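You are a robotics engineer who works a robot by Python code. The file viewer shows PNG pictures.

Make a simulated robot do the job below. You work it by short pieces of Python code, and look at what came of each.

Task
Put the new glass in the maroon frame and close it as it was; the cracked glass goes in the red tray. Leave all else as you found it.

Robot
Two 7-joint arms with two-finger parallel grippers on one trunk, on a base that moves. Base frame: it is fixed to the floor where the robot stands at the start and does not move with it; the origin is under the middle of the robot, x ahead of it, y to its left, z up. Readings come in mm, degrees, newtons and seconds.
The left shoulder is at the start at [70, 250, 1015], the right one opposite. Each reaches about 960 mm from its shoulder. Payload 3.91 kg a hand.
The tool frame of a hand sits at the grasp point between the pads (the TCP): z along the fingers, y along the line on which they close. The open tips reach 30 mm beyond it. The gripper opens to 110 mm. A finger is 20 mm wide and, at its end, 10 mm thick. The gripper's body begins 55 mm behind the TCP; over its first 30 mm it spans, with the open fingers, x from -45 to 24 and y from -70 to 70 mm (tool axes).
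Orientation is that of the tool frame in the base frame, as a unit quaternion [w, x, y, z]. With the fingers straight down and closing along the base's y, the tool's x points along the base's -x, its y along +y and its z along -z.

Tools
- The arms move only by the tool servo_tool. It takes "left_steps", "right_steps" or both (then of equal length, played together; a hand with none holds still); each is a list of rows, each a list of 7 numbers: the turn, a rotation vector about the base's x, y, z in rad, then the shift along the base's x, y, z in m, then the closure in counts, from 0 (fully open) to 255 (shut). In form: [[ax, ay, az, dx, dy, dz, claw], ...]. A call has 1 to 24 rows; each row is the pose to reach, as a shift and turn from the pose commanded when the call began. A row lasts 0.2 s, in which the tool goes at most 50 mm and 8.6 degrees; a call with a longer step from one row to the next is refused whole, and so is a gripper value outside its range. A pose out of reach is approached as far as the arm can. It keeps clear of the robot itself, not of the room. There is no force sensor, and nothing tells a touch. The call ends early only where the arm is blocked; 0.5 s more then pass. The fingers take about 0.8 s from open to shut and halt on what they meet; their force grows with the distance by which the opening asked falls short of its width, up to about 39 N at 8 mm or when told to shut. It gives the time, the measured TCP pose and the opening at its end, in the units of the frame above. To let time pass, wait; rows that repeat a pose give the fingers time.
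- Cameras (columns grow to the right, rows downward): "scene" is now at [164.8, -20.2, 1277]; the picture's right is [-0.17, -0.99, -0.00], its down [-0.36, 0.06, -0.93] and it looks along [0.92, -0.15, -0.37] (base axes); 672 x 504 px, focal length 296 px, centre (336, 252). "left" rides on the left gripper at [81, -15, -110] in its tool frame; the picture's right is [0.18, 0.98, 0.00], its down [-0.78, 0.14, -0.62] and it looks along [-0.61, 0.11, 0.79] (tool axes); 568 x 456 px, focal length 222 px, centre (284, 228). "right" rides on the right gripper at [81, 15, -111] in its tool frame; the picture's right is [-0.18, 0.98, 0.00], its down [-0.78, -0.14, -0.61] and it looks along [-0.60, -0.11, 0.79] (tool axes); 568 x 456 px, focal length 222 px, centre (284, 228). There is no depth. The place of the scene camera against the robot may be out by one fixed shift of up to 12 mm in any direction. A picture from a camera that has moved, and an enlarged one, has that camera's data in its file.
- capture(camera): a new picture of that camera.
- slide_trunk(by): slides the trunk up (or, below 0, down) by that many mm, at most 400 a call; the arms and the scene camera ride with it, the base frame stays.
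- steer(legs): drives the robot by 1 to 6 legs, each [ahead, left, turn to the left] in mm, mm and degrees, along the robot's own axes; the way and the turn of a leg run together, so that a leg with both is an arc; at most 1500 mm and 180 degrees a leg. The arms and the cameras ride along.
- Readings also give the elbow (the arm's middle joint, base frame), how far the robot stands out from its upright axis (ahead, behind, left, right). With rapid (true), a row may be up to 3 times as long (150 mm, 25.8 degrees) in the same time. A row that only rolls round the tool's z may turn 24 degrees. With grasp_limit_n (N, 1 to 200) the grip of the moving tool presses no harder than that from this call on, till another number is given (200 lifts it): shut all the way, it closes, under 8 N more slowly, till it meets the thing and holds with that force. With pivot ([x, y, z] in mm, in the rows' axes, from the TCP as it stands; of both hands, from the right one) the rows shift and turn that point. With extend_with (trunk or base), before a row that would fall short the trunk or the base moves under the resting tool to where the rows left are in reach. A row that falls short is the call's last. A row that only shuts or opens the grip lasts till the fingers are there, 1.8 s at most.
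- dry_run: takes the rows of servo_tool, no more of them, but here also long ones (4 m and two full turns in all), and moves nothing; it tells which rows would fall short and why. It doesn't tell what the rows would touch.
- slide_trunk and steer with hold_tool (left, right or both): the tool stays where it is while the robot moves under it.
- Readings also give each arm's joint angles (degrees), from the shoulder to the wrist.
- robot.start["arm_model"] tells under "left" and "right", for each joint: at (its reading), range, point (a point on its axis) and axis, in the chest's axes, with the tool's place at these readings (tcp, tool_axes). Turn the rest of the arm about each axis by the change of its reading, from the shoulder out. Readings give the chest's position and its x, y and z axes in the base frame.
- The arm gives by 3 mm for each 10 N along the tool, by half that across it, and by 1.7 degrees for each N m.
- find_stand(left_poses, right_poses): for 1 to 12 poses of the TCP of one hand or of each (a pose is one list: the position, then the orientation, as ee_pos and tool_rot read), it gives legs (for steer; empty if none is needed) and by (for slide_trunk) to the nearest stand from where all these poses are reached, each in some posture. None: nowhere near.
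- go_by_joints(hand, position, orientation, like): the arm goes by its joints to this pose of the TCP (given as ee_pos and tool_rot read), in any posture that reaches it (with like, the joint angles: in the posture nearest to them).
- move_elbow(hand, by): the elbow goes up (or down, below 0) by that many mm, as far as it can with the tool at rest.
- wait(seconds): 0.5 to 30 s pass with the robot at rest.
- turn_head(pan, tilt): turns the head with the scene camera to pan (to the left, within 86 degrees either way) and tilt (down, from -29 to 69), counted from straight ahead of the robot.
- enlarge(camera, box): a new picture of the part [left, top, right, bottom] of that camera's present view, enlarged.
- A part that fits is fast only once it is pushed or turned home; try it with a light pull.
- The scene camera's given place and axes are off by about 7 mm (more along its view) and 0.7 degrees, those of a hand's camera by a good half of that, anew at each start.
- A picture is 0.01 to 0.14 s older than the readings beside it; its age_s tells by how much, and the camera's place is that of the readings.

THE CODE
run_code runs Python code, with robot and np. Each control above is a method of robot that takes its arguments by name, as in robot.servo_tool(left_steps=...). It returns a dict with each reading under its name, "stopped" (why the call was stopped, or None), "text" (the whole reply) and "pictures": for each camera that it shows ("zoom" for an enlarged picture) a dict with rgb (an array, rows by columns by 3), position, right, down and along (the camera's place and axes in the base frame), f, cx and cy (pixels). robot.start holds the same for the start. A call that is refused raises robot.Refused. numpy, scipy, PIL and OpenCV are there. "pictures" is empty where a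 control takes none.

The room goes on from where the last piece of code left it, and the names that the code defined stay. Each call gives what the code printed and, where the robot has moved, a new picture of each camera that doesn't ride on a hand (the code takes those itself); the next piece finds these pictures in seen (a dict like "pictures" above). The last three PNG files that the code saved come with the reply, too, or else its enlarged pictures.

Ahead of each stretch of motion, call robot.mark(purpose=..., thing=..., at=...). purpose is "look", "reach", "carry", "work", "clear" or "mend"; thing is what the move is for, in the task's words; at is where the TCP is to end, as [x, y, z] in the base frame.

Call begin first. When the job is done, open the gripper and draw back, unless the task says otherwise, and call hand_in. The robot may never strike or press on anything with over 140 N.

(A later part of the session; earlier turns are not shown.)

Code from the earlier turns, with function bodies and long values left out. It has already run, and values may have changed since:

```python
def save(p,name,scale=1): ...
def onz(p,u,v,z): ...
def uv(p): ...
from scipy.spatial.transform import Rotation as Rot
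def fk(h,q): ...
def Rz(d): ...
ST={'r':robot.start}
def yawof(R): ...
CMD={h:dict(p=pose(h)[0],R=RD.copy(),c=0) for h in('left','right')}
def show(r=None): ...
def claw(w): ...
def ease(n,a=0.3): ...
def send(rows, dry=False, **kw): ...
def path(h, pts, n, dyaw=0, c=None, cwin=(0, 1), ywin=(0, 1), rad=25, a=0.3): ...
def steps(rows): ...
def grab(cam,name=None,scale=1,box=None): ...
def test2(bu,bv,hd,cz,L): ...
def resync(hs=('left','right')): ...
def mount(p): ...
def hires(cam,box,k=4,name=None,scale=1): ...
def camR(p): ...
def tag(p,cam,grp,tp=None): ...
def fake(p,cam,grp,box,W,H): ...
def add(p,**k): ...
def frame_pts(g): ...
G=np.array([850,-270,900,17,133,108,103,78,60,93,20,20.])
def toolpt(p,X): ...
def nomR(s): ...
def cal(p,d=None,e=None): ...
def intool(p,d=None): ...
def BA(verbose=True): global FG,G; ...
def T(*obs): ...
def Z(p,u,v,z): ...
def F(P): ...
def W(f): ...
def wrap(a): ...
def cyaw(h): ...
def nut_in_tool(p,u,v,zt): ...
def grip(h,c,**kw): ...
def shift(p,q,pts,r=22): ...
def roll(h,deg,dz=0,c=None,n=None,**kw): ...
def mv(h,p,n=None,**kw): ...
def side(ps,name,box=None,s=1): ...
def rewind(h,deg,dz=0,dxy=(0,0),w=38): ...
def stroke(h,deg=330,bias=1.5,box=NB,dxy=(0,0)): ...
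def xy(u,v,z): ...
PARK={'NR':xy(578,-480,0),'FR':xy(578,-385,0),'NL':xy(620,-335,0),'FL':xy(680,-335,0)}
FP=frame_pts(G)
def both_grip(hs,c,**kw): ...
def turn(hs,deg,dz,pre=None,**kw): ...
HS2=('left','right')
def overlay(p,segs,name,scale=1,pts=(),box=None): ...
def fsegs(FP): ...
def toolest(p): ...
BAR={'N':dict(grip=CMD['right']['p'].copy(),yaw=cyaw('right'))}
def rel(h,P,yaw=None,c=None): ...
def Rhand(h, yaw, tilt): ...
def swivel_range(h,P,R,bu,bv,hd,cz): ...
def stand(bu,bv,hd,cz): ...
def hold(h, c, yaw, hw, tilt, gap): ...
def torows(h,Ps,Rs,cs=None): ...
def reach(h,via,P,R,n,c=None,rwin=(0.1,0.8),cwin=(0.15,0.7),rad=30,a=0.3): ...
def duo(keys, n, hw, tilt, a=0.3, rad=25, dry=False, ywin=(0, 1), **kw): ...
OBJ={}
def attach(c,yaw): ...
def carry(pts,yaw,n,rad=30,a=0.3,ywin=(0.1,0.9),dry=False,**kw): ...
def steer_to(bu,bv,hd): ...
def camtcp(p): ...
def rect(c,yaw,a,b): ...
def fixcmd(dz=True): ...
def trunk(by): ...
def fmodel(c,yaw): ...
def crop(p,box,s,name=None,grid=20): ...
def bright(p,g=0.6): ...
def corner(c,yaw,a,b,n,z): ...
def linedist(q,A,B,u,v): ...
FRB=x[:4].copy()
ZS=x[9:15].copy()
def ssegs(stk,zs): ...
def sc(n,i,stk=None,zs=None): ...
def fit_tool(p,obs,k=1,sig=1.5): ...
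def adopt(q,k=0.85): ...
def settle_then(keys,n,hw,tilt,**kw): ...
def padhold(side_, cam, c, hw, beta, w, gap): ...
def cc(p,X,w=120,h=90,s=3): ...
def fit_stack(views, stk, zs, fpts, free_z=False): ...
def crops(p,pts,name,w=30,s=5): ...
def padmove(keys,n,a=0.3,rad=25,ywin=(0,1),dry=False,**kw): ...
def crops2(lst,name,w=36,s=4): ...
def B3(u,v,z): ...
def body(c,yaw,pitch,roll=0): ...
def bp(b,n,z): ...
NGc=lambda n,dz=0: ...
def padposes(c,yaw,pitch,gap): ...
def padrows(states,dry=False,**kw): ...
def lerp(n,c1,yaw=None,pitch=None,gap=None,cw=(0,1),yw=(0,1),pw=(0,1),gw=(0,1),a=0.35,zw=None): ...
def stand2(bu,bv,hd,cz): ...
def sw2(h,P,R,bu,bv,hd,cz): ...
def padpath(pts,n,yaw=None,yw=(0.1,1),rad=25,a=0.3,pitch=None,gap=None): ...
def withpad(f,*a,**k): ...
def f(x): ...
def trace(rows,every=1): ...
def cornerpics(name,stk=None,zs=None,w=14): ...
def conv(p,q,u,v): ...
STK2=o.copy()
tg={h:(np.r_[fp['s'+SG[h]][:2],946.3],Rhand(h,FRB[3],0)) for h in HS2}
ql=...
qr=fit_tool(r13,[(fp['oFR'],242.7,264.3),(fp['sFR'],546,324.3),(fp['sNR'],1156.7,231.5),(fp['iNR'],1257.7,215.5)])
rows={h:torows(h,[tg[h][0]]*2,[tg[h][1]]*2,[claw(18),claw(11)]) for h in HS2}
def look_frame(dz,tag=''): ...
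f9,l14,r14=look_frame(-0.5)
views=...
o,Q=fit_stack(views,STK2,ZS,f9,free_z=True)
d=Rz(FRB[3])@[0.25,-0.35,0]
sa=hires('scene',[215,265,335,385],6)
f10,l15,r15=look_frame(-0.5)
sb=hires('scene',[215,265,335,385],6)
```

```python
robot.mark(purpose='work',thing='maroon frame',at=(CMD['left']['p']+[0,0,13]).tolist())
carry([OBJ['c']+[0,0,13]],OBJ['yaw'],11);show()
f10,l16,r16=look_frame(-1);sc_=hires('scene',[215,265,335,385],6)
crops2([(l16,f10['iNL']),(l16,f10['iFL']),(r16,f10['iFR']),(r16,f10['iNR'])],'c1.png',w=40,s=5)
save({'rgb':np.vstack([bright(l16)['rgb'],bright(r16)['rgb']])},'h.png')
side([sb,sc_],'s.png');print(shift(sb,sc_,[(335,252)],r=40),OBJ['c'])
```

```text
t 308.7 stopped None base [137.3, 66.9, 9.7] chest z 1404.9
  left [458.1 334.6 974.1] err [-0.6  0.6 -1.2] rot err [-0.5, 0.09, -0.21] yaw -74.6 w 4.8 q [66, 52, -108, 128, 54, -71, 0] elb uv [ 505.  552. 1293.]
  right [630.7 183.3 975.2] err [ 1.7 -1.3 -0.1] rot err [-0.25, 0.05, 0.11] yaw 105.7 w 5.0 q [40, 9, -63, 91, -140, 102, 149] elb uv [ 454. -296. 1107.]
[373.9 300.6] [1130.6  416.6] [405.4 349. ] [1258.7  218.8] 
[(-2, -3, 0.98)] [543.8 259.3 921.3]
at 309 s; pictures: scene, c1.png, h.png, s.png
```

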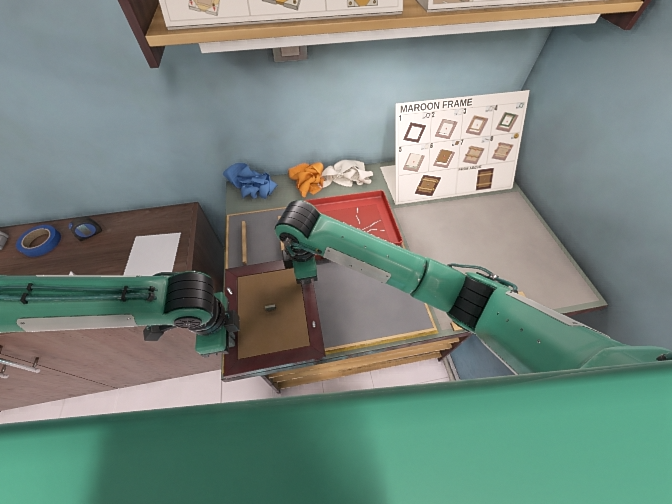

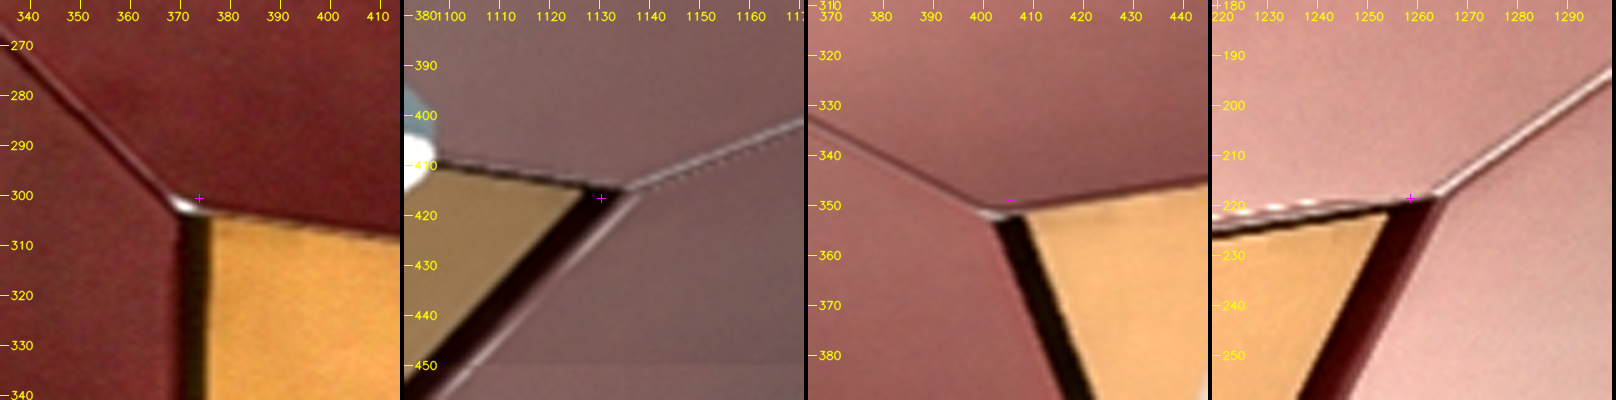

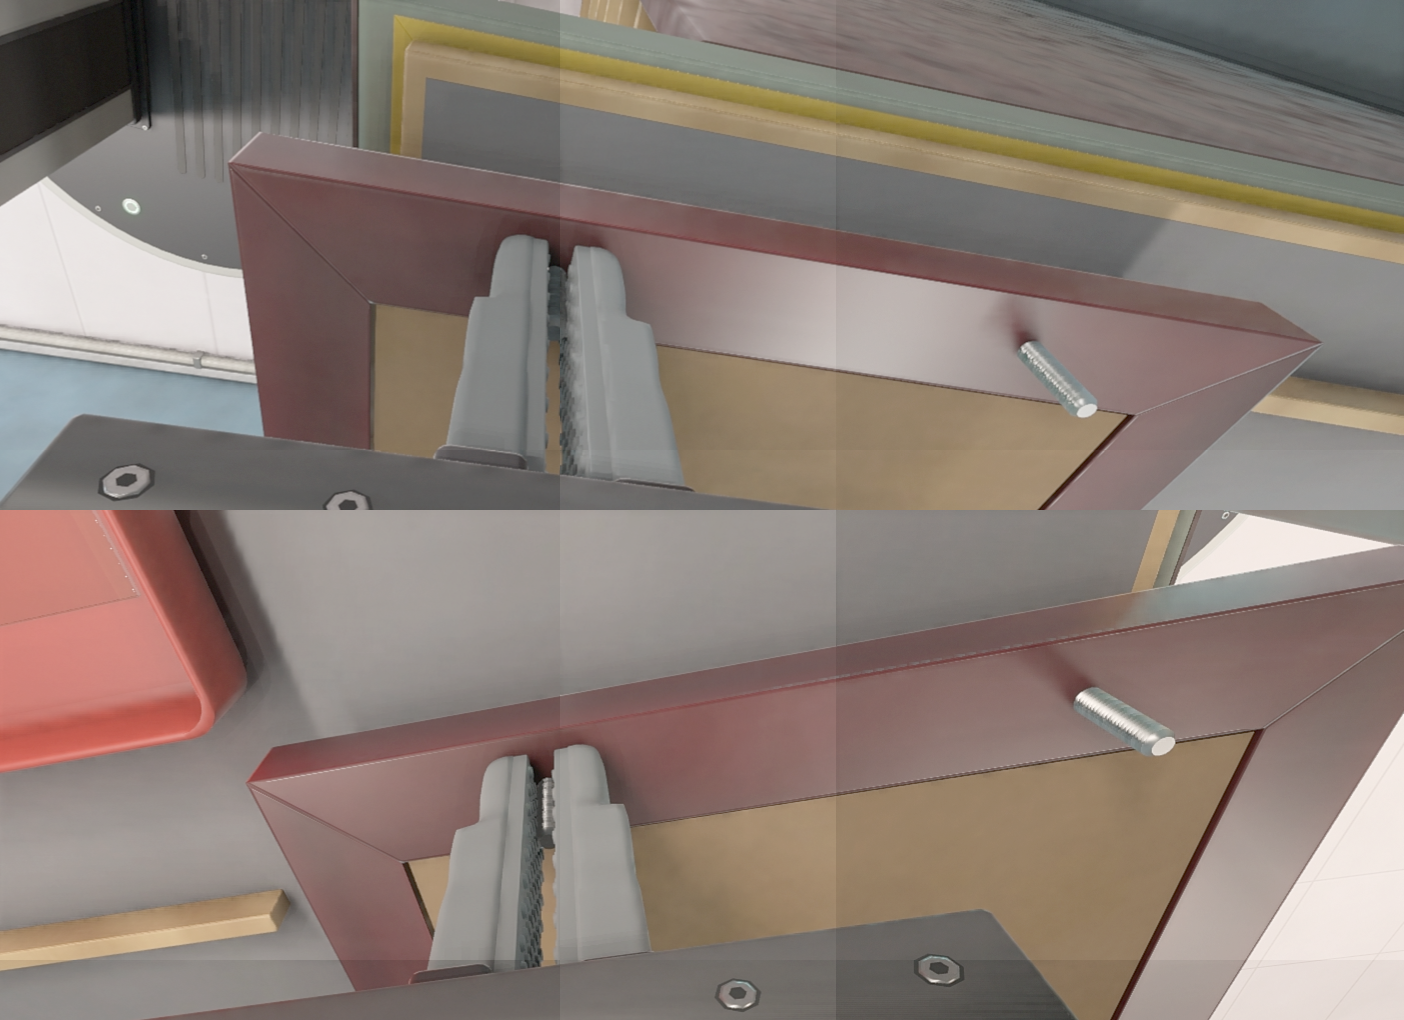

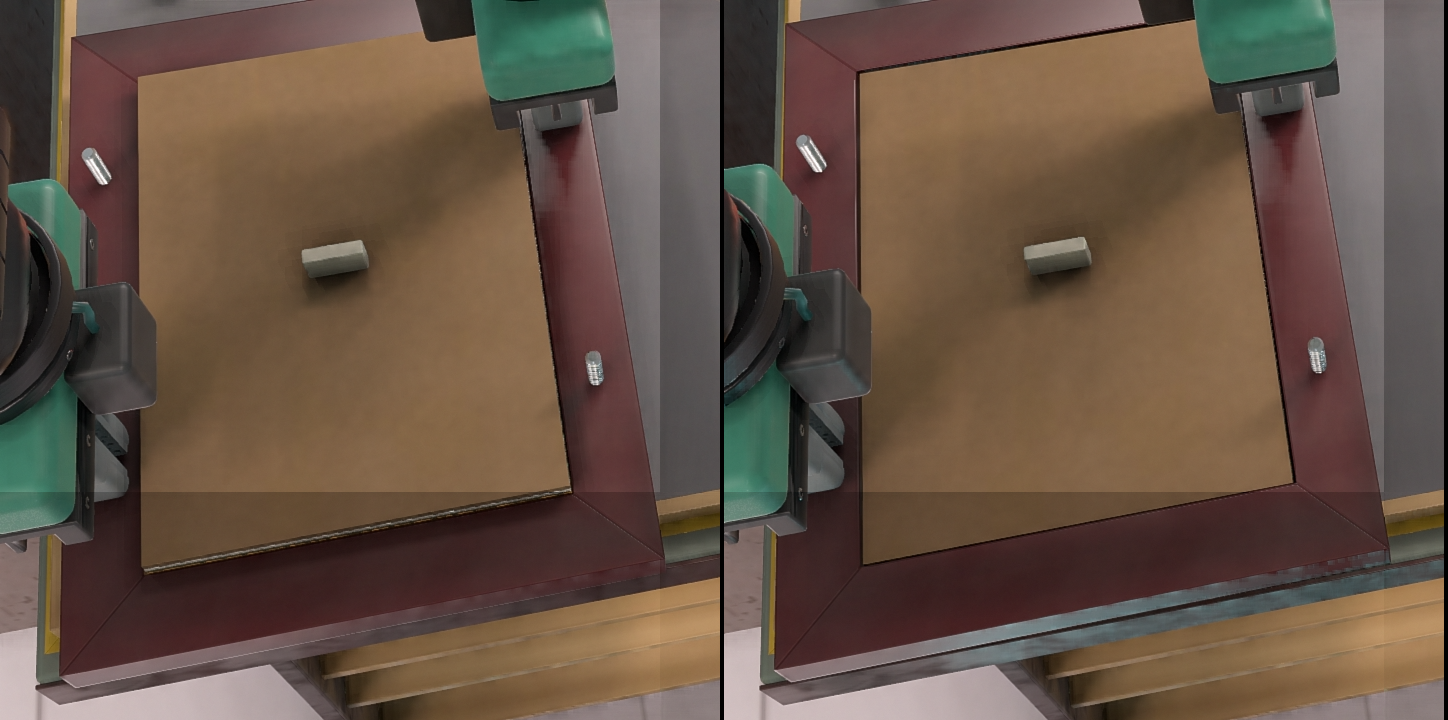

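```python
robot.mark(purpose='carry',thing='maroon frame',at=(CMD['left']['p']+[0,0,70]).tolist())
trunk(70);show()
bx,by,bh=ST['r']['robot x, y, heading'];A0=xy(197,-109,0);Ah=-18.2+15.3
rel=Rz(-Ah)@(np.array([G[0],G[1],0])-A0);ct=Rz(bh)@rel+[bx,by,950];yt=G[3]-Ah+bh
print(rel,uv(ct),yt,OBJ['c'])
print(carry([ct],yt,18,dry=True))
```

```text
t 310.1 stopped None base [137.3, 66.9, 9.7] chest z 1474.3
  left [ 458.8  335.1 1044.9] err [ 0.1  1.1 -0.4] rot err [-0.57, 0.0, -0.21] yaw -74.6 w 4.8 q [67, 52, -109, 128, 54, -71, 0] elb uv [ 509.  550. 1366.]
  right [ 629.2  183.5 1045.5] err [ 0.2 -1.1  0.2] rot err [-0.18, 0.14, 0.11] yaw 105.7 w 5.0 q [40, 9, -63, 92, -141, 102, 149] elb uv [ 454. -298. 1175.]
[ 645.6 -188.9    0. ] [ 774.2 -222.7  950. ] 29.411706845539566 [543.8 259.3 991.3]
([(np.float64(30.8), np.float64(1.4)), (np.float64(29.7), np.float64(1.4))], 'every row is in reach')
at 310 s; pictures: scene
```

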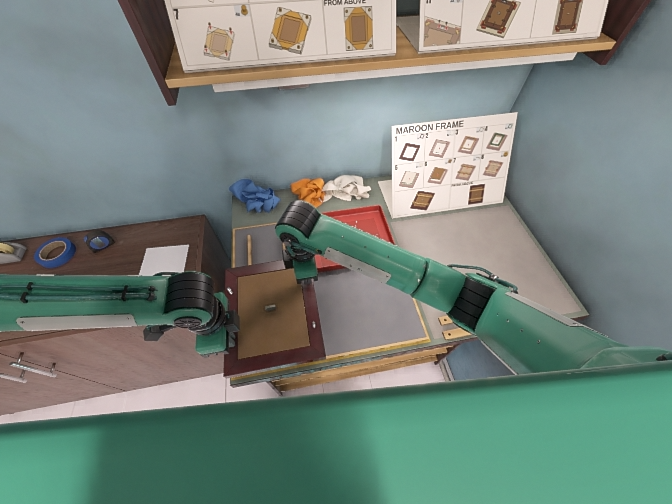

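```python
robot.mark(purpose='carry',thing='maroon frame',at=(ct+Rz(yt)@OBJ['rel']['left'][0]).tolist())
carry([ct],yt,20,a=0.35);show()
for h in HS2:
    e=Rz(-bh)@(np.array(ST['r'][h+'_elbow'])-[bx,by,0]);print(h,'elbow at A',uv(Rz(Ah)@e+A0))
print(ST['r']['stands out'])
f10,l17,r17=look_frame(-1);save({'rgb':np.vstack([bright(l17)['rgb'],bright(r17)['rgb']])},'h.png')
print(shift(l16,l17,[(1087,410),(372,303)],r=22),shift(r16,r17,[(1163,236),(404,352)],r=22))
```

```text
t 315.2 stopped None base [137.3, 66.9, 9.7] chest z 1474.9
  left [ 703.8   42.8 1003.8] err [-1.2  1.1 -0.2] rot err [0.1, -0.06, -0.24] yaw -60.8 w 4.8 q [64, -2, -97, 67, 67, -75, 3] elb uv [ 597.  205. 1297.]
  right [ 906.8  -62.3 1003.2] err [ 0.8  0.4 -0.8] rot err [-0.02, -0.26, -0.18] yaw 119.2 w 5.0 q [54, 21, -56, 51, -127, 82, 93] elb uv [ 497. -386. 1260.]
left elbow at A [ 671.6  -34.5 1297.3]
right elbow at A [ 445.5 -589.5 1260.3]
[795.0, 290.0, 309.0, 465.0]
[(-39, -40, 0.56), (-1, 0, 0.95)] [(1, 0, 0.67), (0, 0, 0.79)]
at 315 s; pictures: scene, h.png
```

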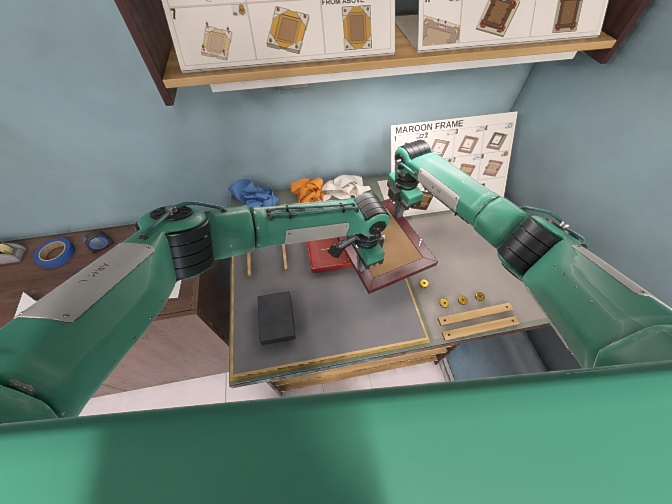

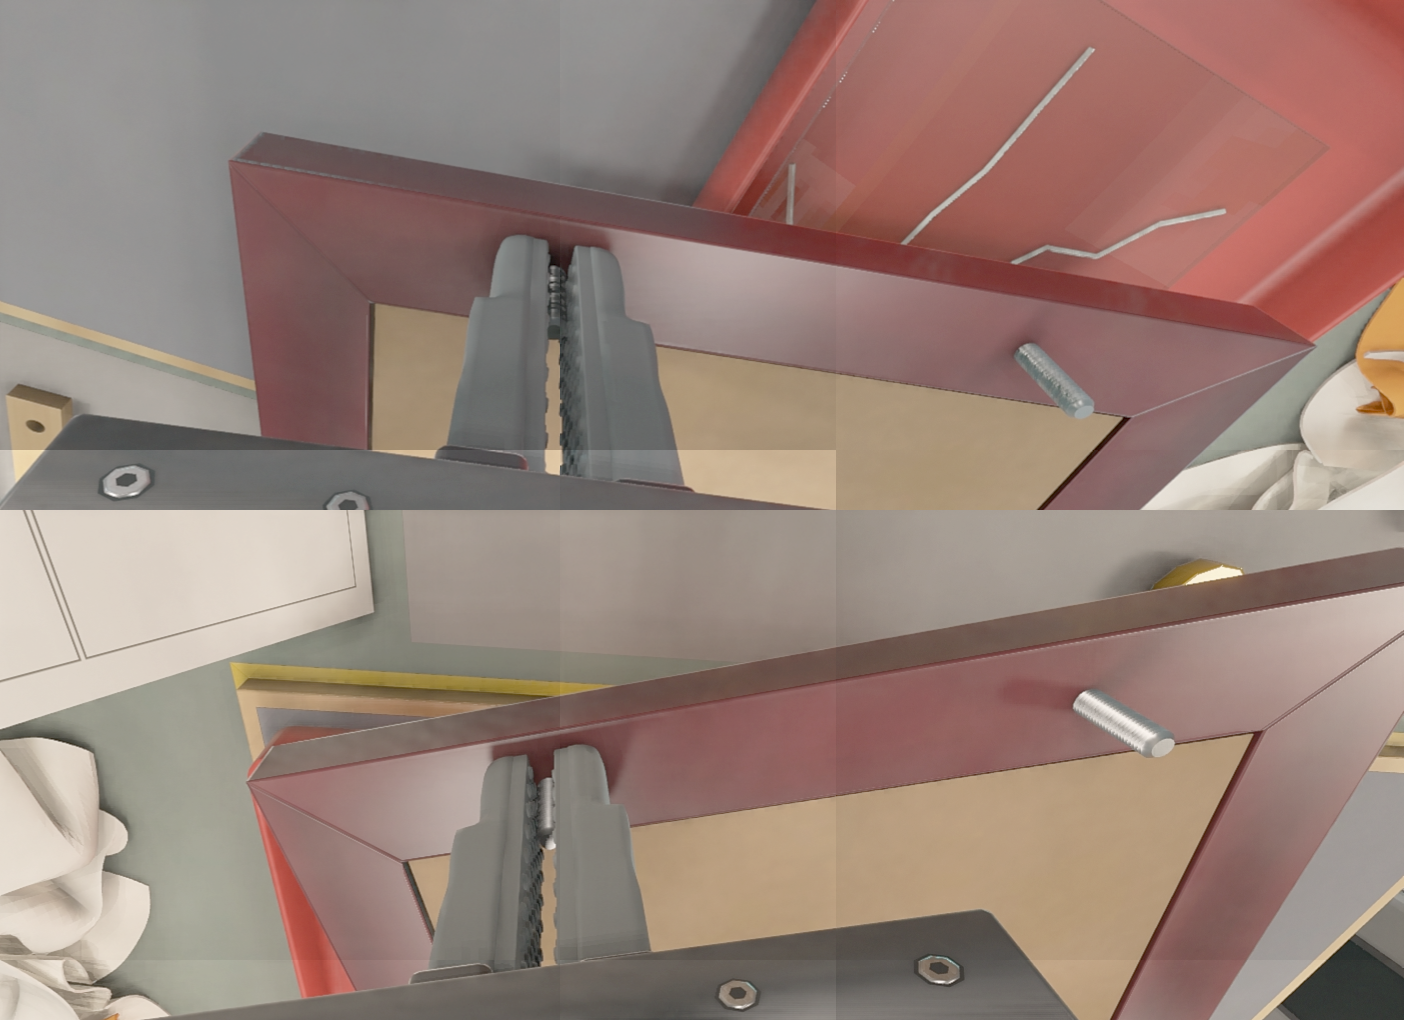

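```python
robot.mark(purpose='carry',thing='maroon frame',at=np.r_[FP['sNL'][:2],1004].tolist())
steer_to(196,-109,-18.2);fixcmd();show();print(uv(OBJ['c']),OBJ['yaw'],'target',uv([G[0],G[1],880.45]),G[3])
Sd=padc=None
print(carry([np.r_[G[:2],925],np.r_[G[:2],880.4]],float(G[3]),12,dry=True))
```

```text
leg [  73.4 -125.1  -12.6] base uv [ 198.3 -109.8    0. ] -18.200000000000003 None
corrected by [-1.2  0.3 -0.3] -0.26
t 317.1 stopped None base [220.2, -53.6, -2.9] chest z 1474.3
  left [ 766.9 -201.2 1004.9] err [-0.9  0.1  1.2] rot err [0.0, 0.0, 0.03] yaw -73.4 w 4.8 q [64, -2, -96, 67, 67, -75, 3] elb uv [ 670.  -34. 1297.]
  right [ 940.7 -348.8 1003.1] err [ 0.1 -1.  -0.6] rot err [-0.14, -0.18, 0.03] yaw 106.6 w 5.0 q [54, 21, -56, 51, -127, 82, 93] elb uv [ 443. -587. 1261.]
[ 751.5 -490.2  949.7] 16.551420868461925 target [ 751.3 -490.1  880.5] 16.811706845539568
([(np.float64(8.2), np.float64(0.0)), (np.float64(8.2), np.float64(0.0))], 'every row is in reach')
at 317 s; pictures: scene
```

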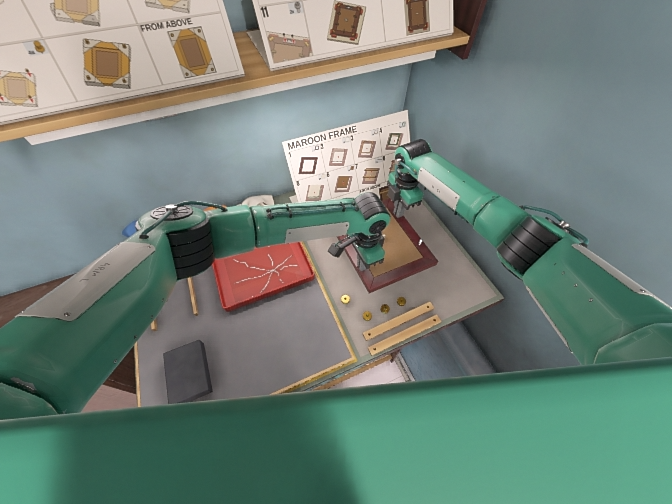

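```python
robot.mark(purpose='carry',thing='maroon frame',at=np.r_[FP['sNL'][:2],934.3].tolist())
carry([np.r_[G[:2],925],np.r_[G[:2],880.2]],float(G[3]),14,a=0.42,ywin=(0,0.5));show()
f10,l18,r18=look_frame(0);save({'rgb':np.vstack([bright(l18)['rgb'],bright(r18)['rgb']])},'h.png')
for k,b in BAR.items(): print(k,{a:(v if not a.startswith('pic') else 'pic') for a,v in b.items()})
print(PARK)
```

```text
t 320.2 stopped None base [220.1, -53.3, -2.8] chest z 1474.4
  left [ 765.4 -201.   934. ] err [-1.9  0.6 -0.2] rot err [-0.09, 0.07, 0.18] yaw -73.0 w 4.8 q [58, -5, -98, 57, 64, -70, -1] elb uv [ 644.  -48. 1263.]
  right [ 939.5 -346.3  934. ] err [-1.2  1.  -0.2] rot err [-0.07, -0.09, -0.14] yaw 106.7 w 5.0 q [53, 16, -58, 37, -128, 73, 87] elb uv [ 461. -555. 1251.]
N {'grip': array([ 794.7, -292.4,  933.6]), 'yaw': np.float64(106.81170684553962), 'pic': 'pic', 'pic2': 'pic', 'park': array([ 590.7, -294.6,  912.7]), 'pic3': 'pic'}
F {'grip': array([ 913.3, -256.5,  933.6]), 'yaw': np.float64(106.81170684553962), 'pic': 'pic', 'park': array([ 632.8, -289.3,  912.7]), 'pic3': 'pic'}
{'NR': array([ 684.2, -310.5,    0. ]), 'FR': array([ 669.7, -257.4,    0. ]), 'NL': array([ 715.4, -151.6,    0. ]), 'FL': array([ 655.1, -204.4,    0. ])}
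at 320 s; pictures: scene, h.png
```

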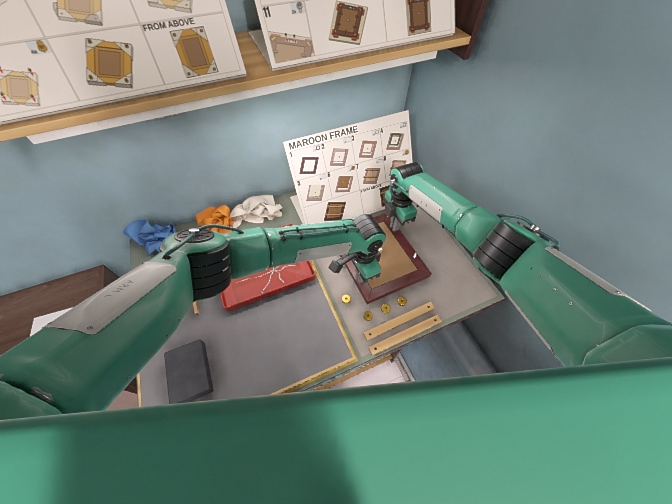

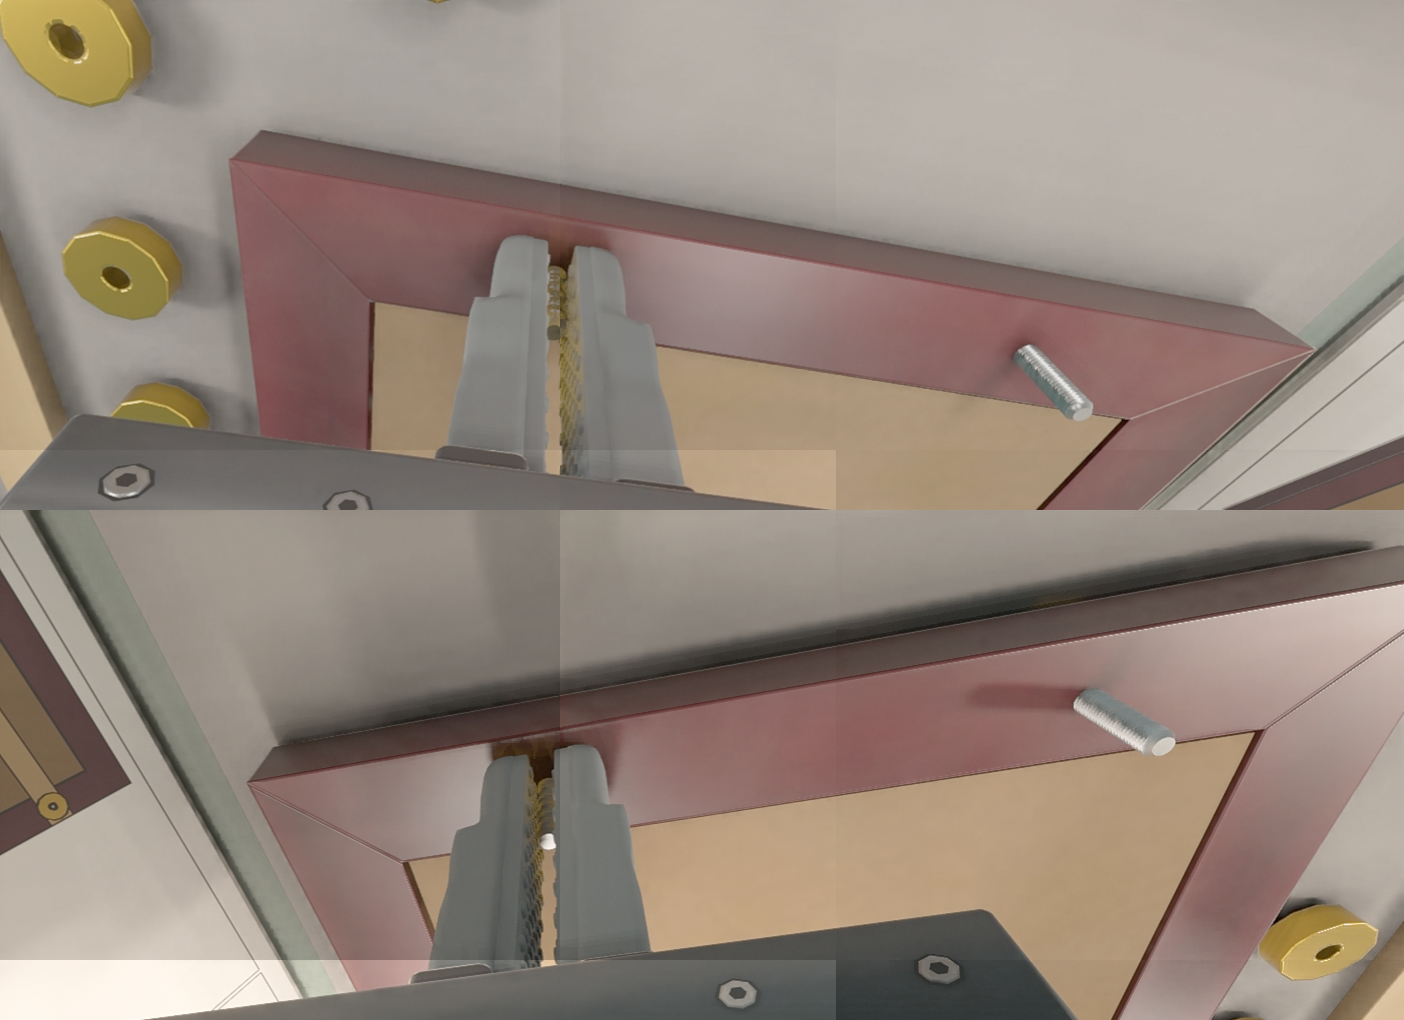

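```python
robot.mark(purpose='clear',thing='maroon frame',at=(CMD['right']['p']+[0,0,35]).tolist())
send({'left':[[0,0,0,0,0,0,claw(30)]],'right':[[0,0,0,0,0,0,claw(30)]]});OBJ.clear()
l19=hires('left',[100,100,568,270],3);r19=hires('right',[100,100,568,270],3)
crops2([(l19,FP[k]) for k in('oNL','iNL','sNL','sFL','iFL','oFL')],'c1.png',w=24,s=5)
crops2([(r19,FP[k]) for k in('oFR','iFR','sFR','sNR','iNR')],'c2.png',w=24,s=5)
show()
```

```text
[233.8 161.4] [374.  302.8] [555.5 332.3] [1083.5  415.2] [1129.4  421.6] [1315.4  352.2] 
[246.7 268.3] [402.8 348.7] [547.9 326.2] [1163.9  231.7] [1262.2  217. ] 
t 320.8 stopped None base [220.1, -53.3, -2.8] chest z 1474.3
  left [ 765.9 -201.   933.8] err [-1.4  0.6 -0.4] rot err [-0.18, 0.14, 0.18] yaw -73.0 w 29.7 q [58, -5, -98, 57, 64, -70, -2] elb uv [ 640.  -48. 1263.]
  right [ 939.5 -346.   934.1] err [-1.2  1.3 -0.1] rot err [-0.07, -0.09, -0.14] yaw 106.7 w 29.9 q [53, 15, -58, 36, -128, 72, 87] elb uv [ 462. -551. 1249.]
at 321 s; pictures: scene, c1.png, c2.png
```

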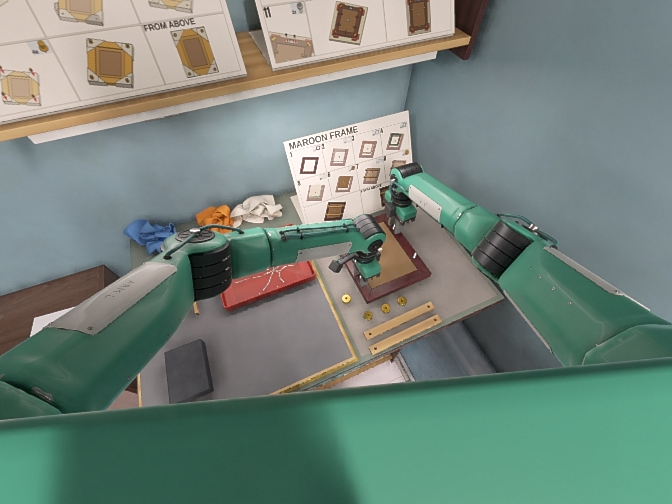

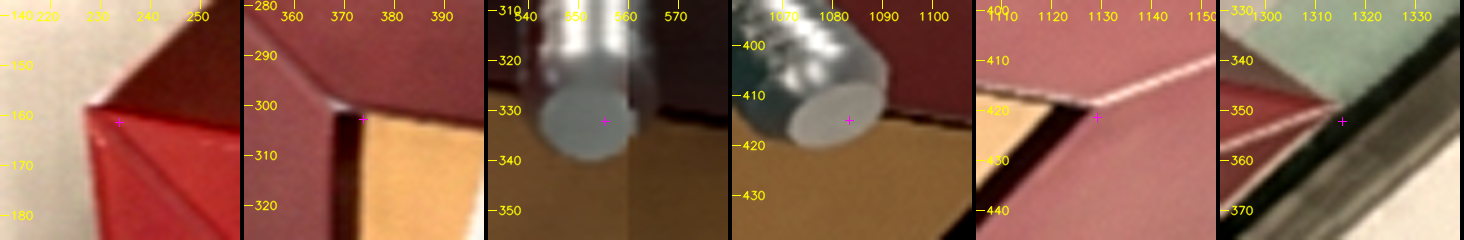

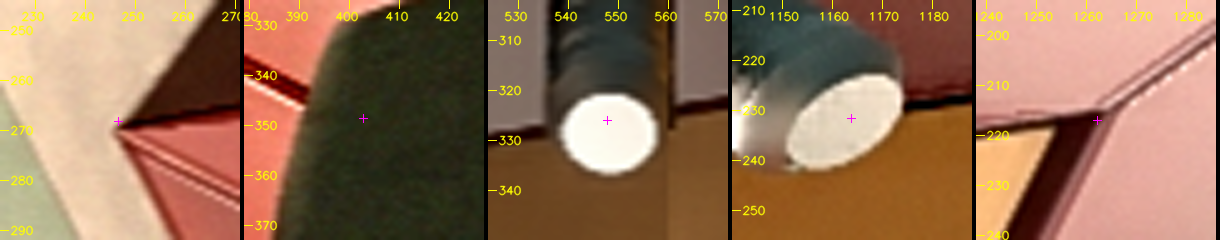

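```python
ql=fit_tool(l19,[(FP['oNL'],227.3,158.3),(FP['iNL'],367,301),(FP['sNL'],552,332.5),(FP['sFL'],1081,414),(FP['iFL'],1128.7,419.5),(FP['oFL'],1314,349)])
qr=fit_tool(r19,[(FP['oFR'],246.5,270),(FP['sFR'],548.2,328.7),(FP['sNR'],1162.5,232),(FP['iNR'],1264,215.5)])
for q in(ql,qr): adopt(q,0.8)
Rr=Rhand('right',G[3],0);Rl=Rhand('left',G[3],0)
pF=BAR['F']['park'];mid=np.r_[CMD['right']['p'][:2]+0.6*(pF-CMD['right']['p'])[:2],972]
pl=np.r_[PARK['NL'][:2],992]
n=12
rows={'right':reach('right',[CMD['right']['p']+[0,0,38]],mid,Rr,n,c=claw(34),rad=18),'left':reach('left',[CMD['left']['p']+[0,0,40]],pl,Rl,n,c=claw(38),rad=18)}
print([steps(rows[h]) for h in HS2]);print(send(rows,dry=True))
robot.mark(purpose='reach',thing='far bar',at=pF.tolist())
send(rows);show()
```

```text
left true-cmd [0.76, -0.01, -0.4] [-0.12, -0.1, 0.13] max res px 1.8
right true-cmd [-0.08, -0.17, 0.01] [0.04, -0.07, -0.27] max res px 1.4
[(np.float64(13.1), np.float64(0.0)), (np.float64(26.1), np.float64(0.0))]
every row is in reach
t 324.0 stopped None base [220.1, -53.3, -2.8] chest z 1474.3
  left [ 712.8 -151.1  992.2] err [-2.6  0.5  0.2] rot err [0.02, -0.16, 0.18] yaw -73.0 w 38.0 q [62, 7, -99, 83, 63, -75, 11] elb uv [ 685.   25. 1286.]
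  right [ 755.1 -311.3  973.3] err [-0.8  1.2  1.3] rot err [-0.14, -0.18, 0.18] yaw 107.0 w 33.9 q [36, 37, -59, 92, -131, 84, 115] elb uv [ 304. -651. 1214.]
at 324 s; pictures: scene
```

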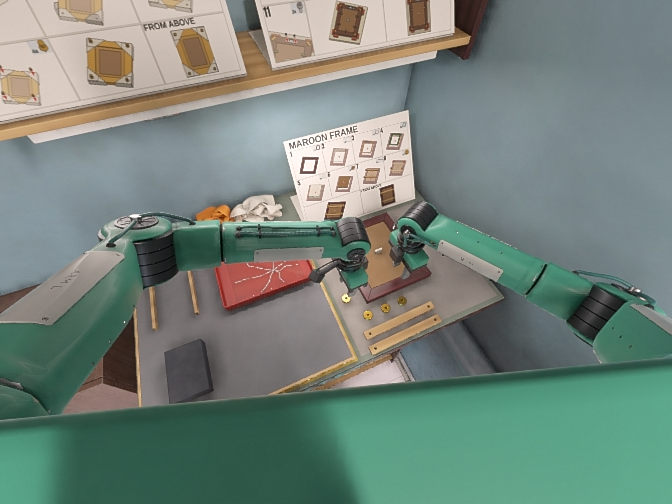

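```python
def predict(h,poses,q0=None,P0=None):
    r=ST['r'];C=np.array(r['chest position']);Rc=np.array(r['chest axes']).T
    q=np.array(r[h+'_joint angles'] if q0 is None else q0,float);out=[]
    for P,R in poses:
        Pc=Rc.T@(np.array(P)-C);Rcc=Rc.T@R
        for it in range(6):
            p,rr,pts=fk(h,q);e=np.r_[Pc-p,300*Rot.from_matrix(Rcc@rr.T).as_rotvec()];J=np.zeros((6,7))
            for j in range(7):
                d=q.copy();d[j]+=0.01;p2,r2,_=fk(h,d);J[:,j]=np.r_[p2-p,300*Rot.from_matrix(r2@rr.T).as_rotvec()]/0.01
            q=q+np.linalg.pinv(J)@e
        out.append((uv(C+Rc@fk(h,q)[2][3]).round(),q.round()))
    return out
line=lambda A,B,n=10:[np.array(A)+(np.array(B)-A)*s for s in np.linspace(0,1,n)]
back=predict('right',[(P,Rr) for P in line(mid,[940.7,-347.3,972])+line([940.7,-347.3,972],[940.7,-347.3,934],3)]);print('back to start',back[-1])
o=predict('right',[(P,Rr) for P in line(mid,pF+[0,0,40],6)+line(pF+[0,0,40],pF,3)])
for x in o: print(x)
```

```text
back to start (array([ 471., -545., 1253.]), array([  54.,   14.,  -58.,   32., -127.,   71.,   85.]))
(array([ 310., -647., 1214.]), array([  36.,   37.,  -59.,   90., -131.,   84.,  114.]))
(array([ 294., -650., 1211.]), array([  34.,   38.,  -59.,   94., -132.,   84.,  117.]))
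(array([ 279., -654., 1209.]), array([  32.,   40.,  -60.,   98., -133.,   84.,  119.]))
(array([ 265., -656., 1207.]), array([  30.,   41.,  -60.,  102., -134.,   83.,  122.]))
(array([ 251., -658., 1205.]), array([  27.,   42.,  -61.,  105., -136.,   83.,  124.]))
(array([ 237., -659., 1203.]), array([  25.,   43.,  -62.,  108., -138.,   83.,  126.]))
(array([ 237., -659., 1203.]), array([  25.,   43.,  -62.,  108., -138.,   83.,  126.]))
(array([ 237., -654., 1198.]), array([  24.,   42.,  -62.,  105., -139.,   81.,  125.]))
(array([ 237., -648., 1192.]), array([  24.,   41.,  -63.,  102., -140.,   78.,  125.]))
at 324 s; pictures: none, as the robot has not moved
```

```python
r20=hires('right',[150,60,568,280],3)
def barpts(c,yaw,z): return [np.r_[c[:2],z]+Rz(yaw)@[0,s*94.79,0] for s in(-1,1)]
bz=888.6;ptsb=barpts(BAR['F']['park'],G[3],bz)+barpts(BAR['N']['park'],G[3],bz)+[np.r_[p[:2],890.4] for p in PARK.values()]
overlay(bright(r20),fsegs(FP)+rect(np.r_[pF[:2],bz],G[3],10,110),'r20.png',pts=ptsb+[FP['sNR'],FP['sNL']])
s20=hires('scene',[330,255,450,365],6);overlay(bright(s20),fsegs(FP),'s20.png',pts=ptsb+[FP['sNR']],scale=1.5)
side([BAR['F']['pic'],BAR['F']['pic3']],'old.png')
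```

```text
at 324 s; pictures: r20.png, s20.png, old.png
```

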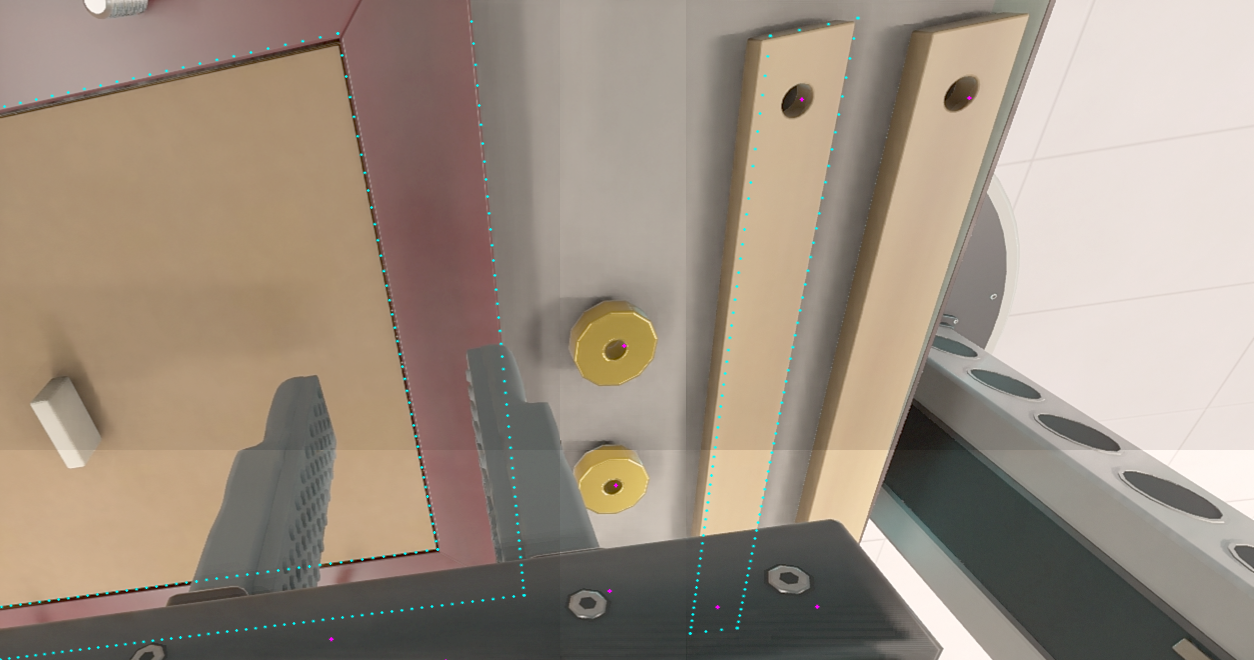

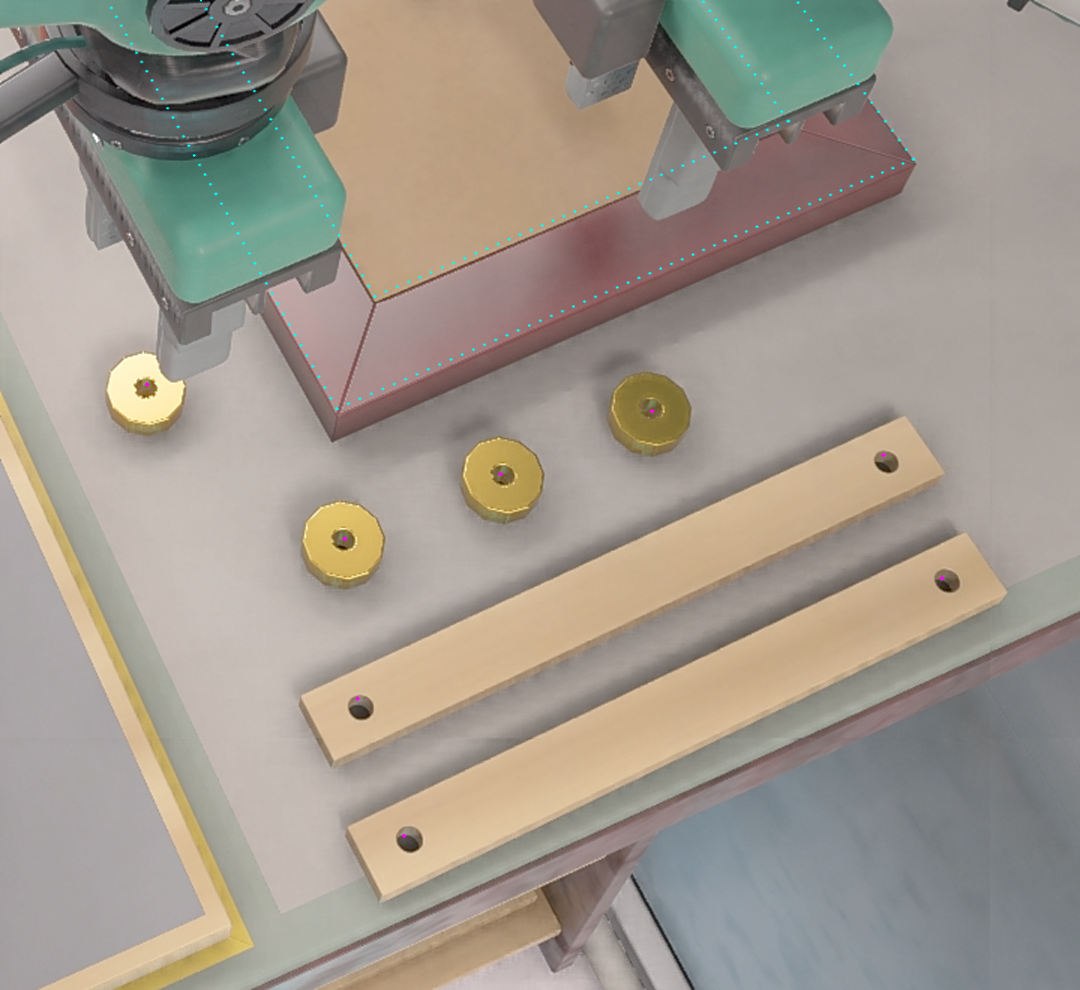

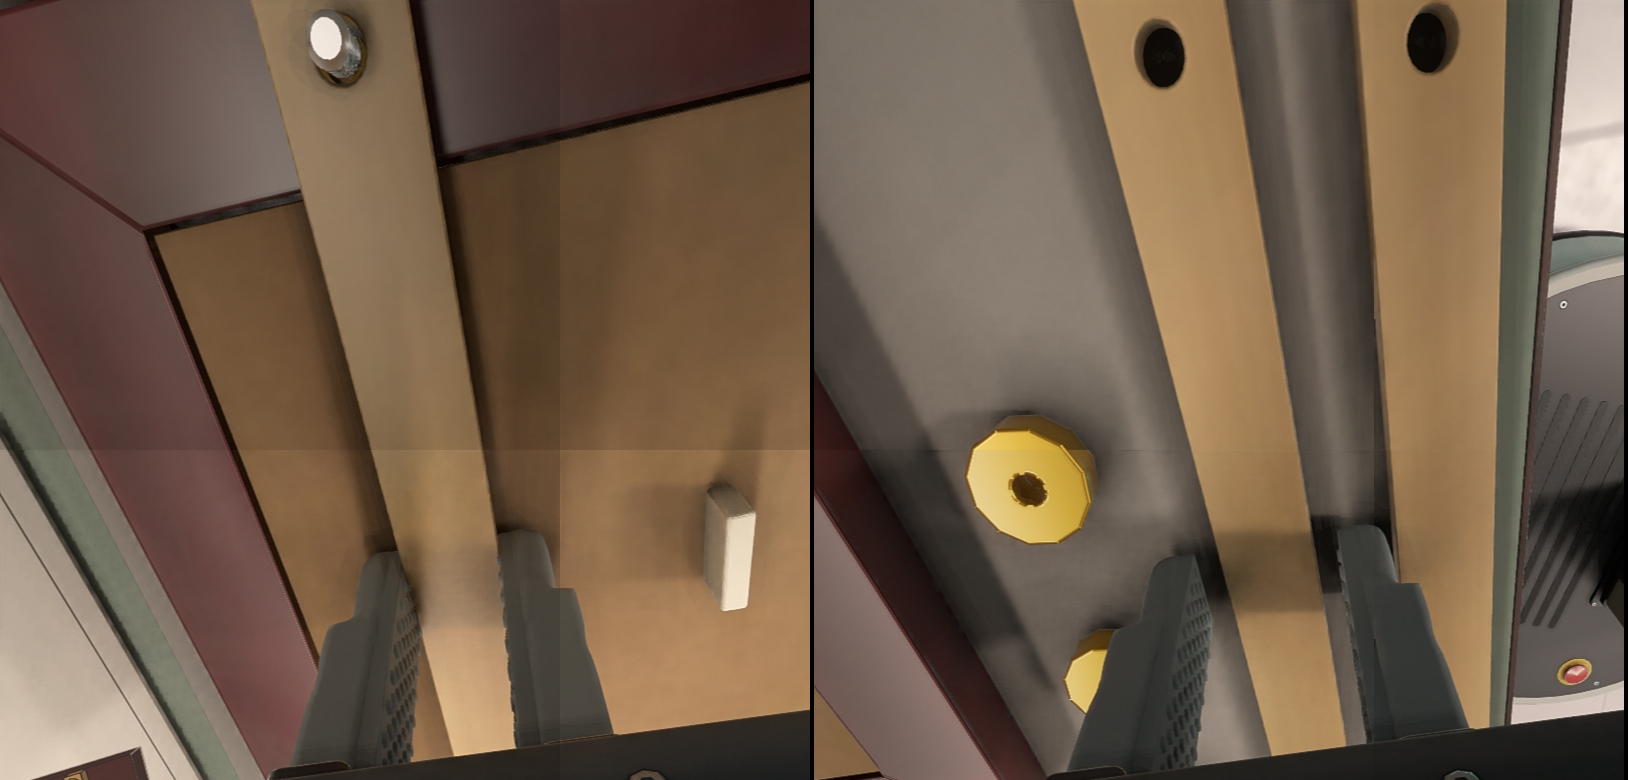

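```python
robot.mark(purpose='reach',thing='far bar',at=pF.tolist())
send({'right':reach('right',[pF+[0,0,45]],pF,Rr,12,c=claw(33),rad=22)});show()
r21=hires('right',[130,0,400,260],3);side([BAR['F']['pic3'],r21],'old.png')
```

```text
t 326.8 stopped None base [220.1, -53.3, -2.8] chest z 1474.3
  left [ 713.2 -150.8  992.2] err [-2.2  0.8  0.2] rot err [0.02, -0.16, 0.18] yaw -73.0 w 38.0 q [62, 7, -99, 82, 63, -75, 11] elb uv [ 685.   25. 1286.]
  right [ 631.2 -289.1  913.3] err [-1.6  0.2  0.6] rot err [-0.14, -0.18, 0.18] yaw 107.0 w 33.9 q [23, 41, -62, 104, -141, 79, 125] elb uv [ 233. -647. 1190.]
at 327 s; pictures: scene, old.png
```

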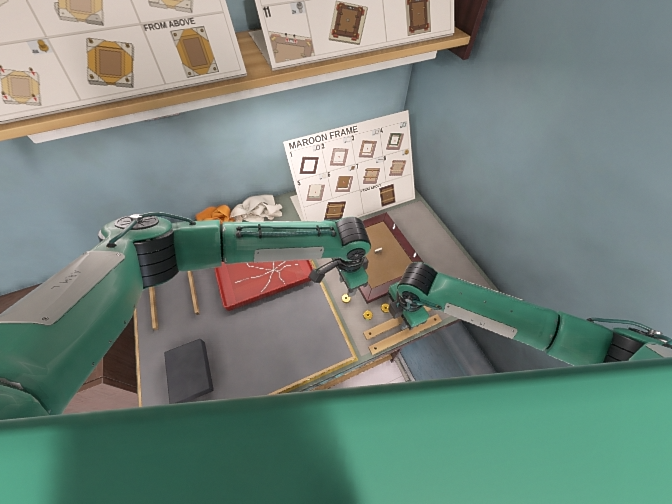

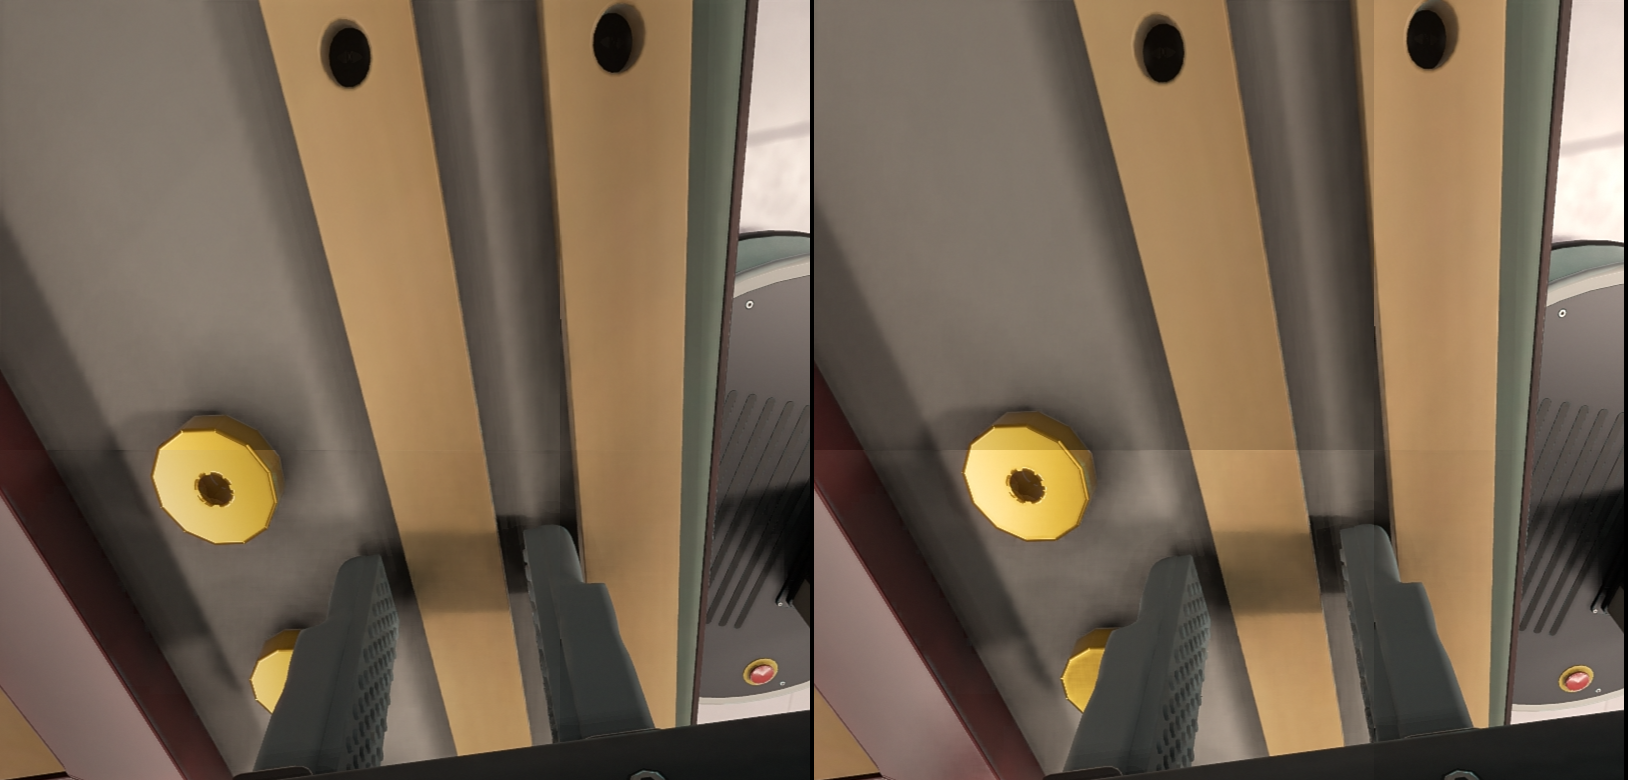

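```python
grip('right',255)
pg=np.r_[BAR['F']['grip'][:2],959.3]
robot.mark(purpose='carry',thing='far bar',at=BAR['F']['grip'].tolist())
rows=reach('right',[CMD['right']['p']+[0,0,30],xy(575,-490,968),pg+[0,0,7]],pg,Rr,18,rad=22);print(steps(rows))
send({'right':rows});show()
r22=hires('right',[130,0,400,260],3);l22=hires('left',[200,120,568,300],3)
side([BAR['F']['pic'],r22],'old.png');overlay(l22,[],'l22.png',pts=[FP['sNL'],FP['sFL']])
```

```text
(np.float64(26.3), np.float64(0.0))
t 331.4 stopped None base [220.1, -53.3, -2.8] chest z 1474.3
  left [ 713.  -150.3  991.6] err [-2.4  1.3 -0.4] rot err [0.02, -0.16, 0.18] yaw -73.0 w 38.0 q [62, 7, -99, 83, 63, -75, 12] elb uv [ 685.   25. 1286.]
  right [ 911.1 -257.3  960.1] err [-2.2 -0.8  0.8] rot err [-0.23, -0.12, 0.18] yaw 107.0 w 20.7 q [50, 15, -59, 52, -131, 80, 101] elb uv [ 451. -545. 1234.]
at 331 s; pictures: scene, old.png, l22.png
```

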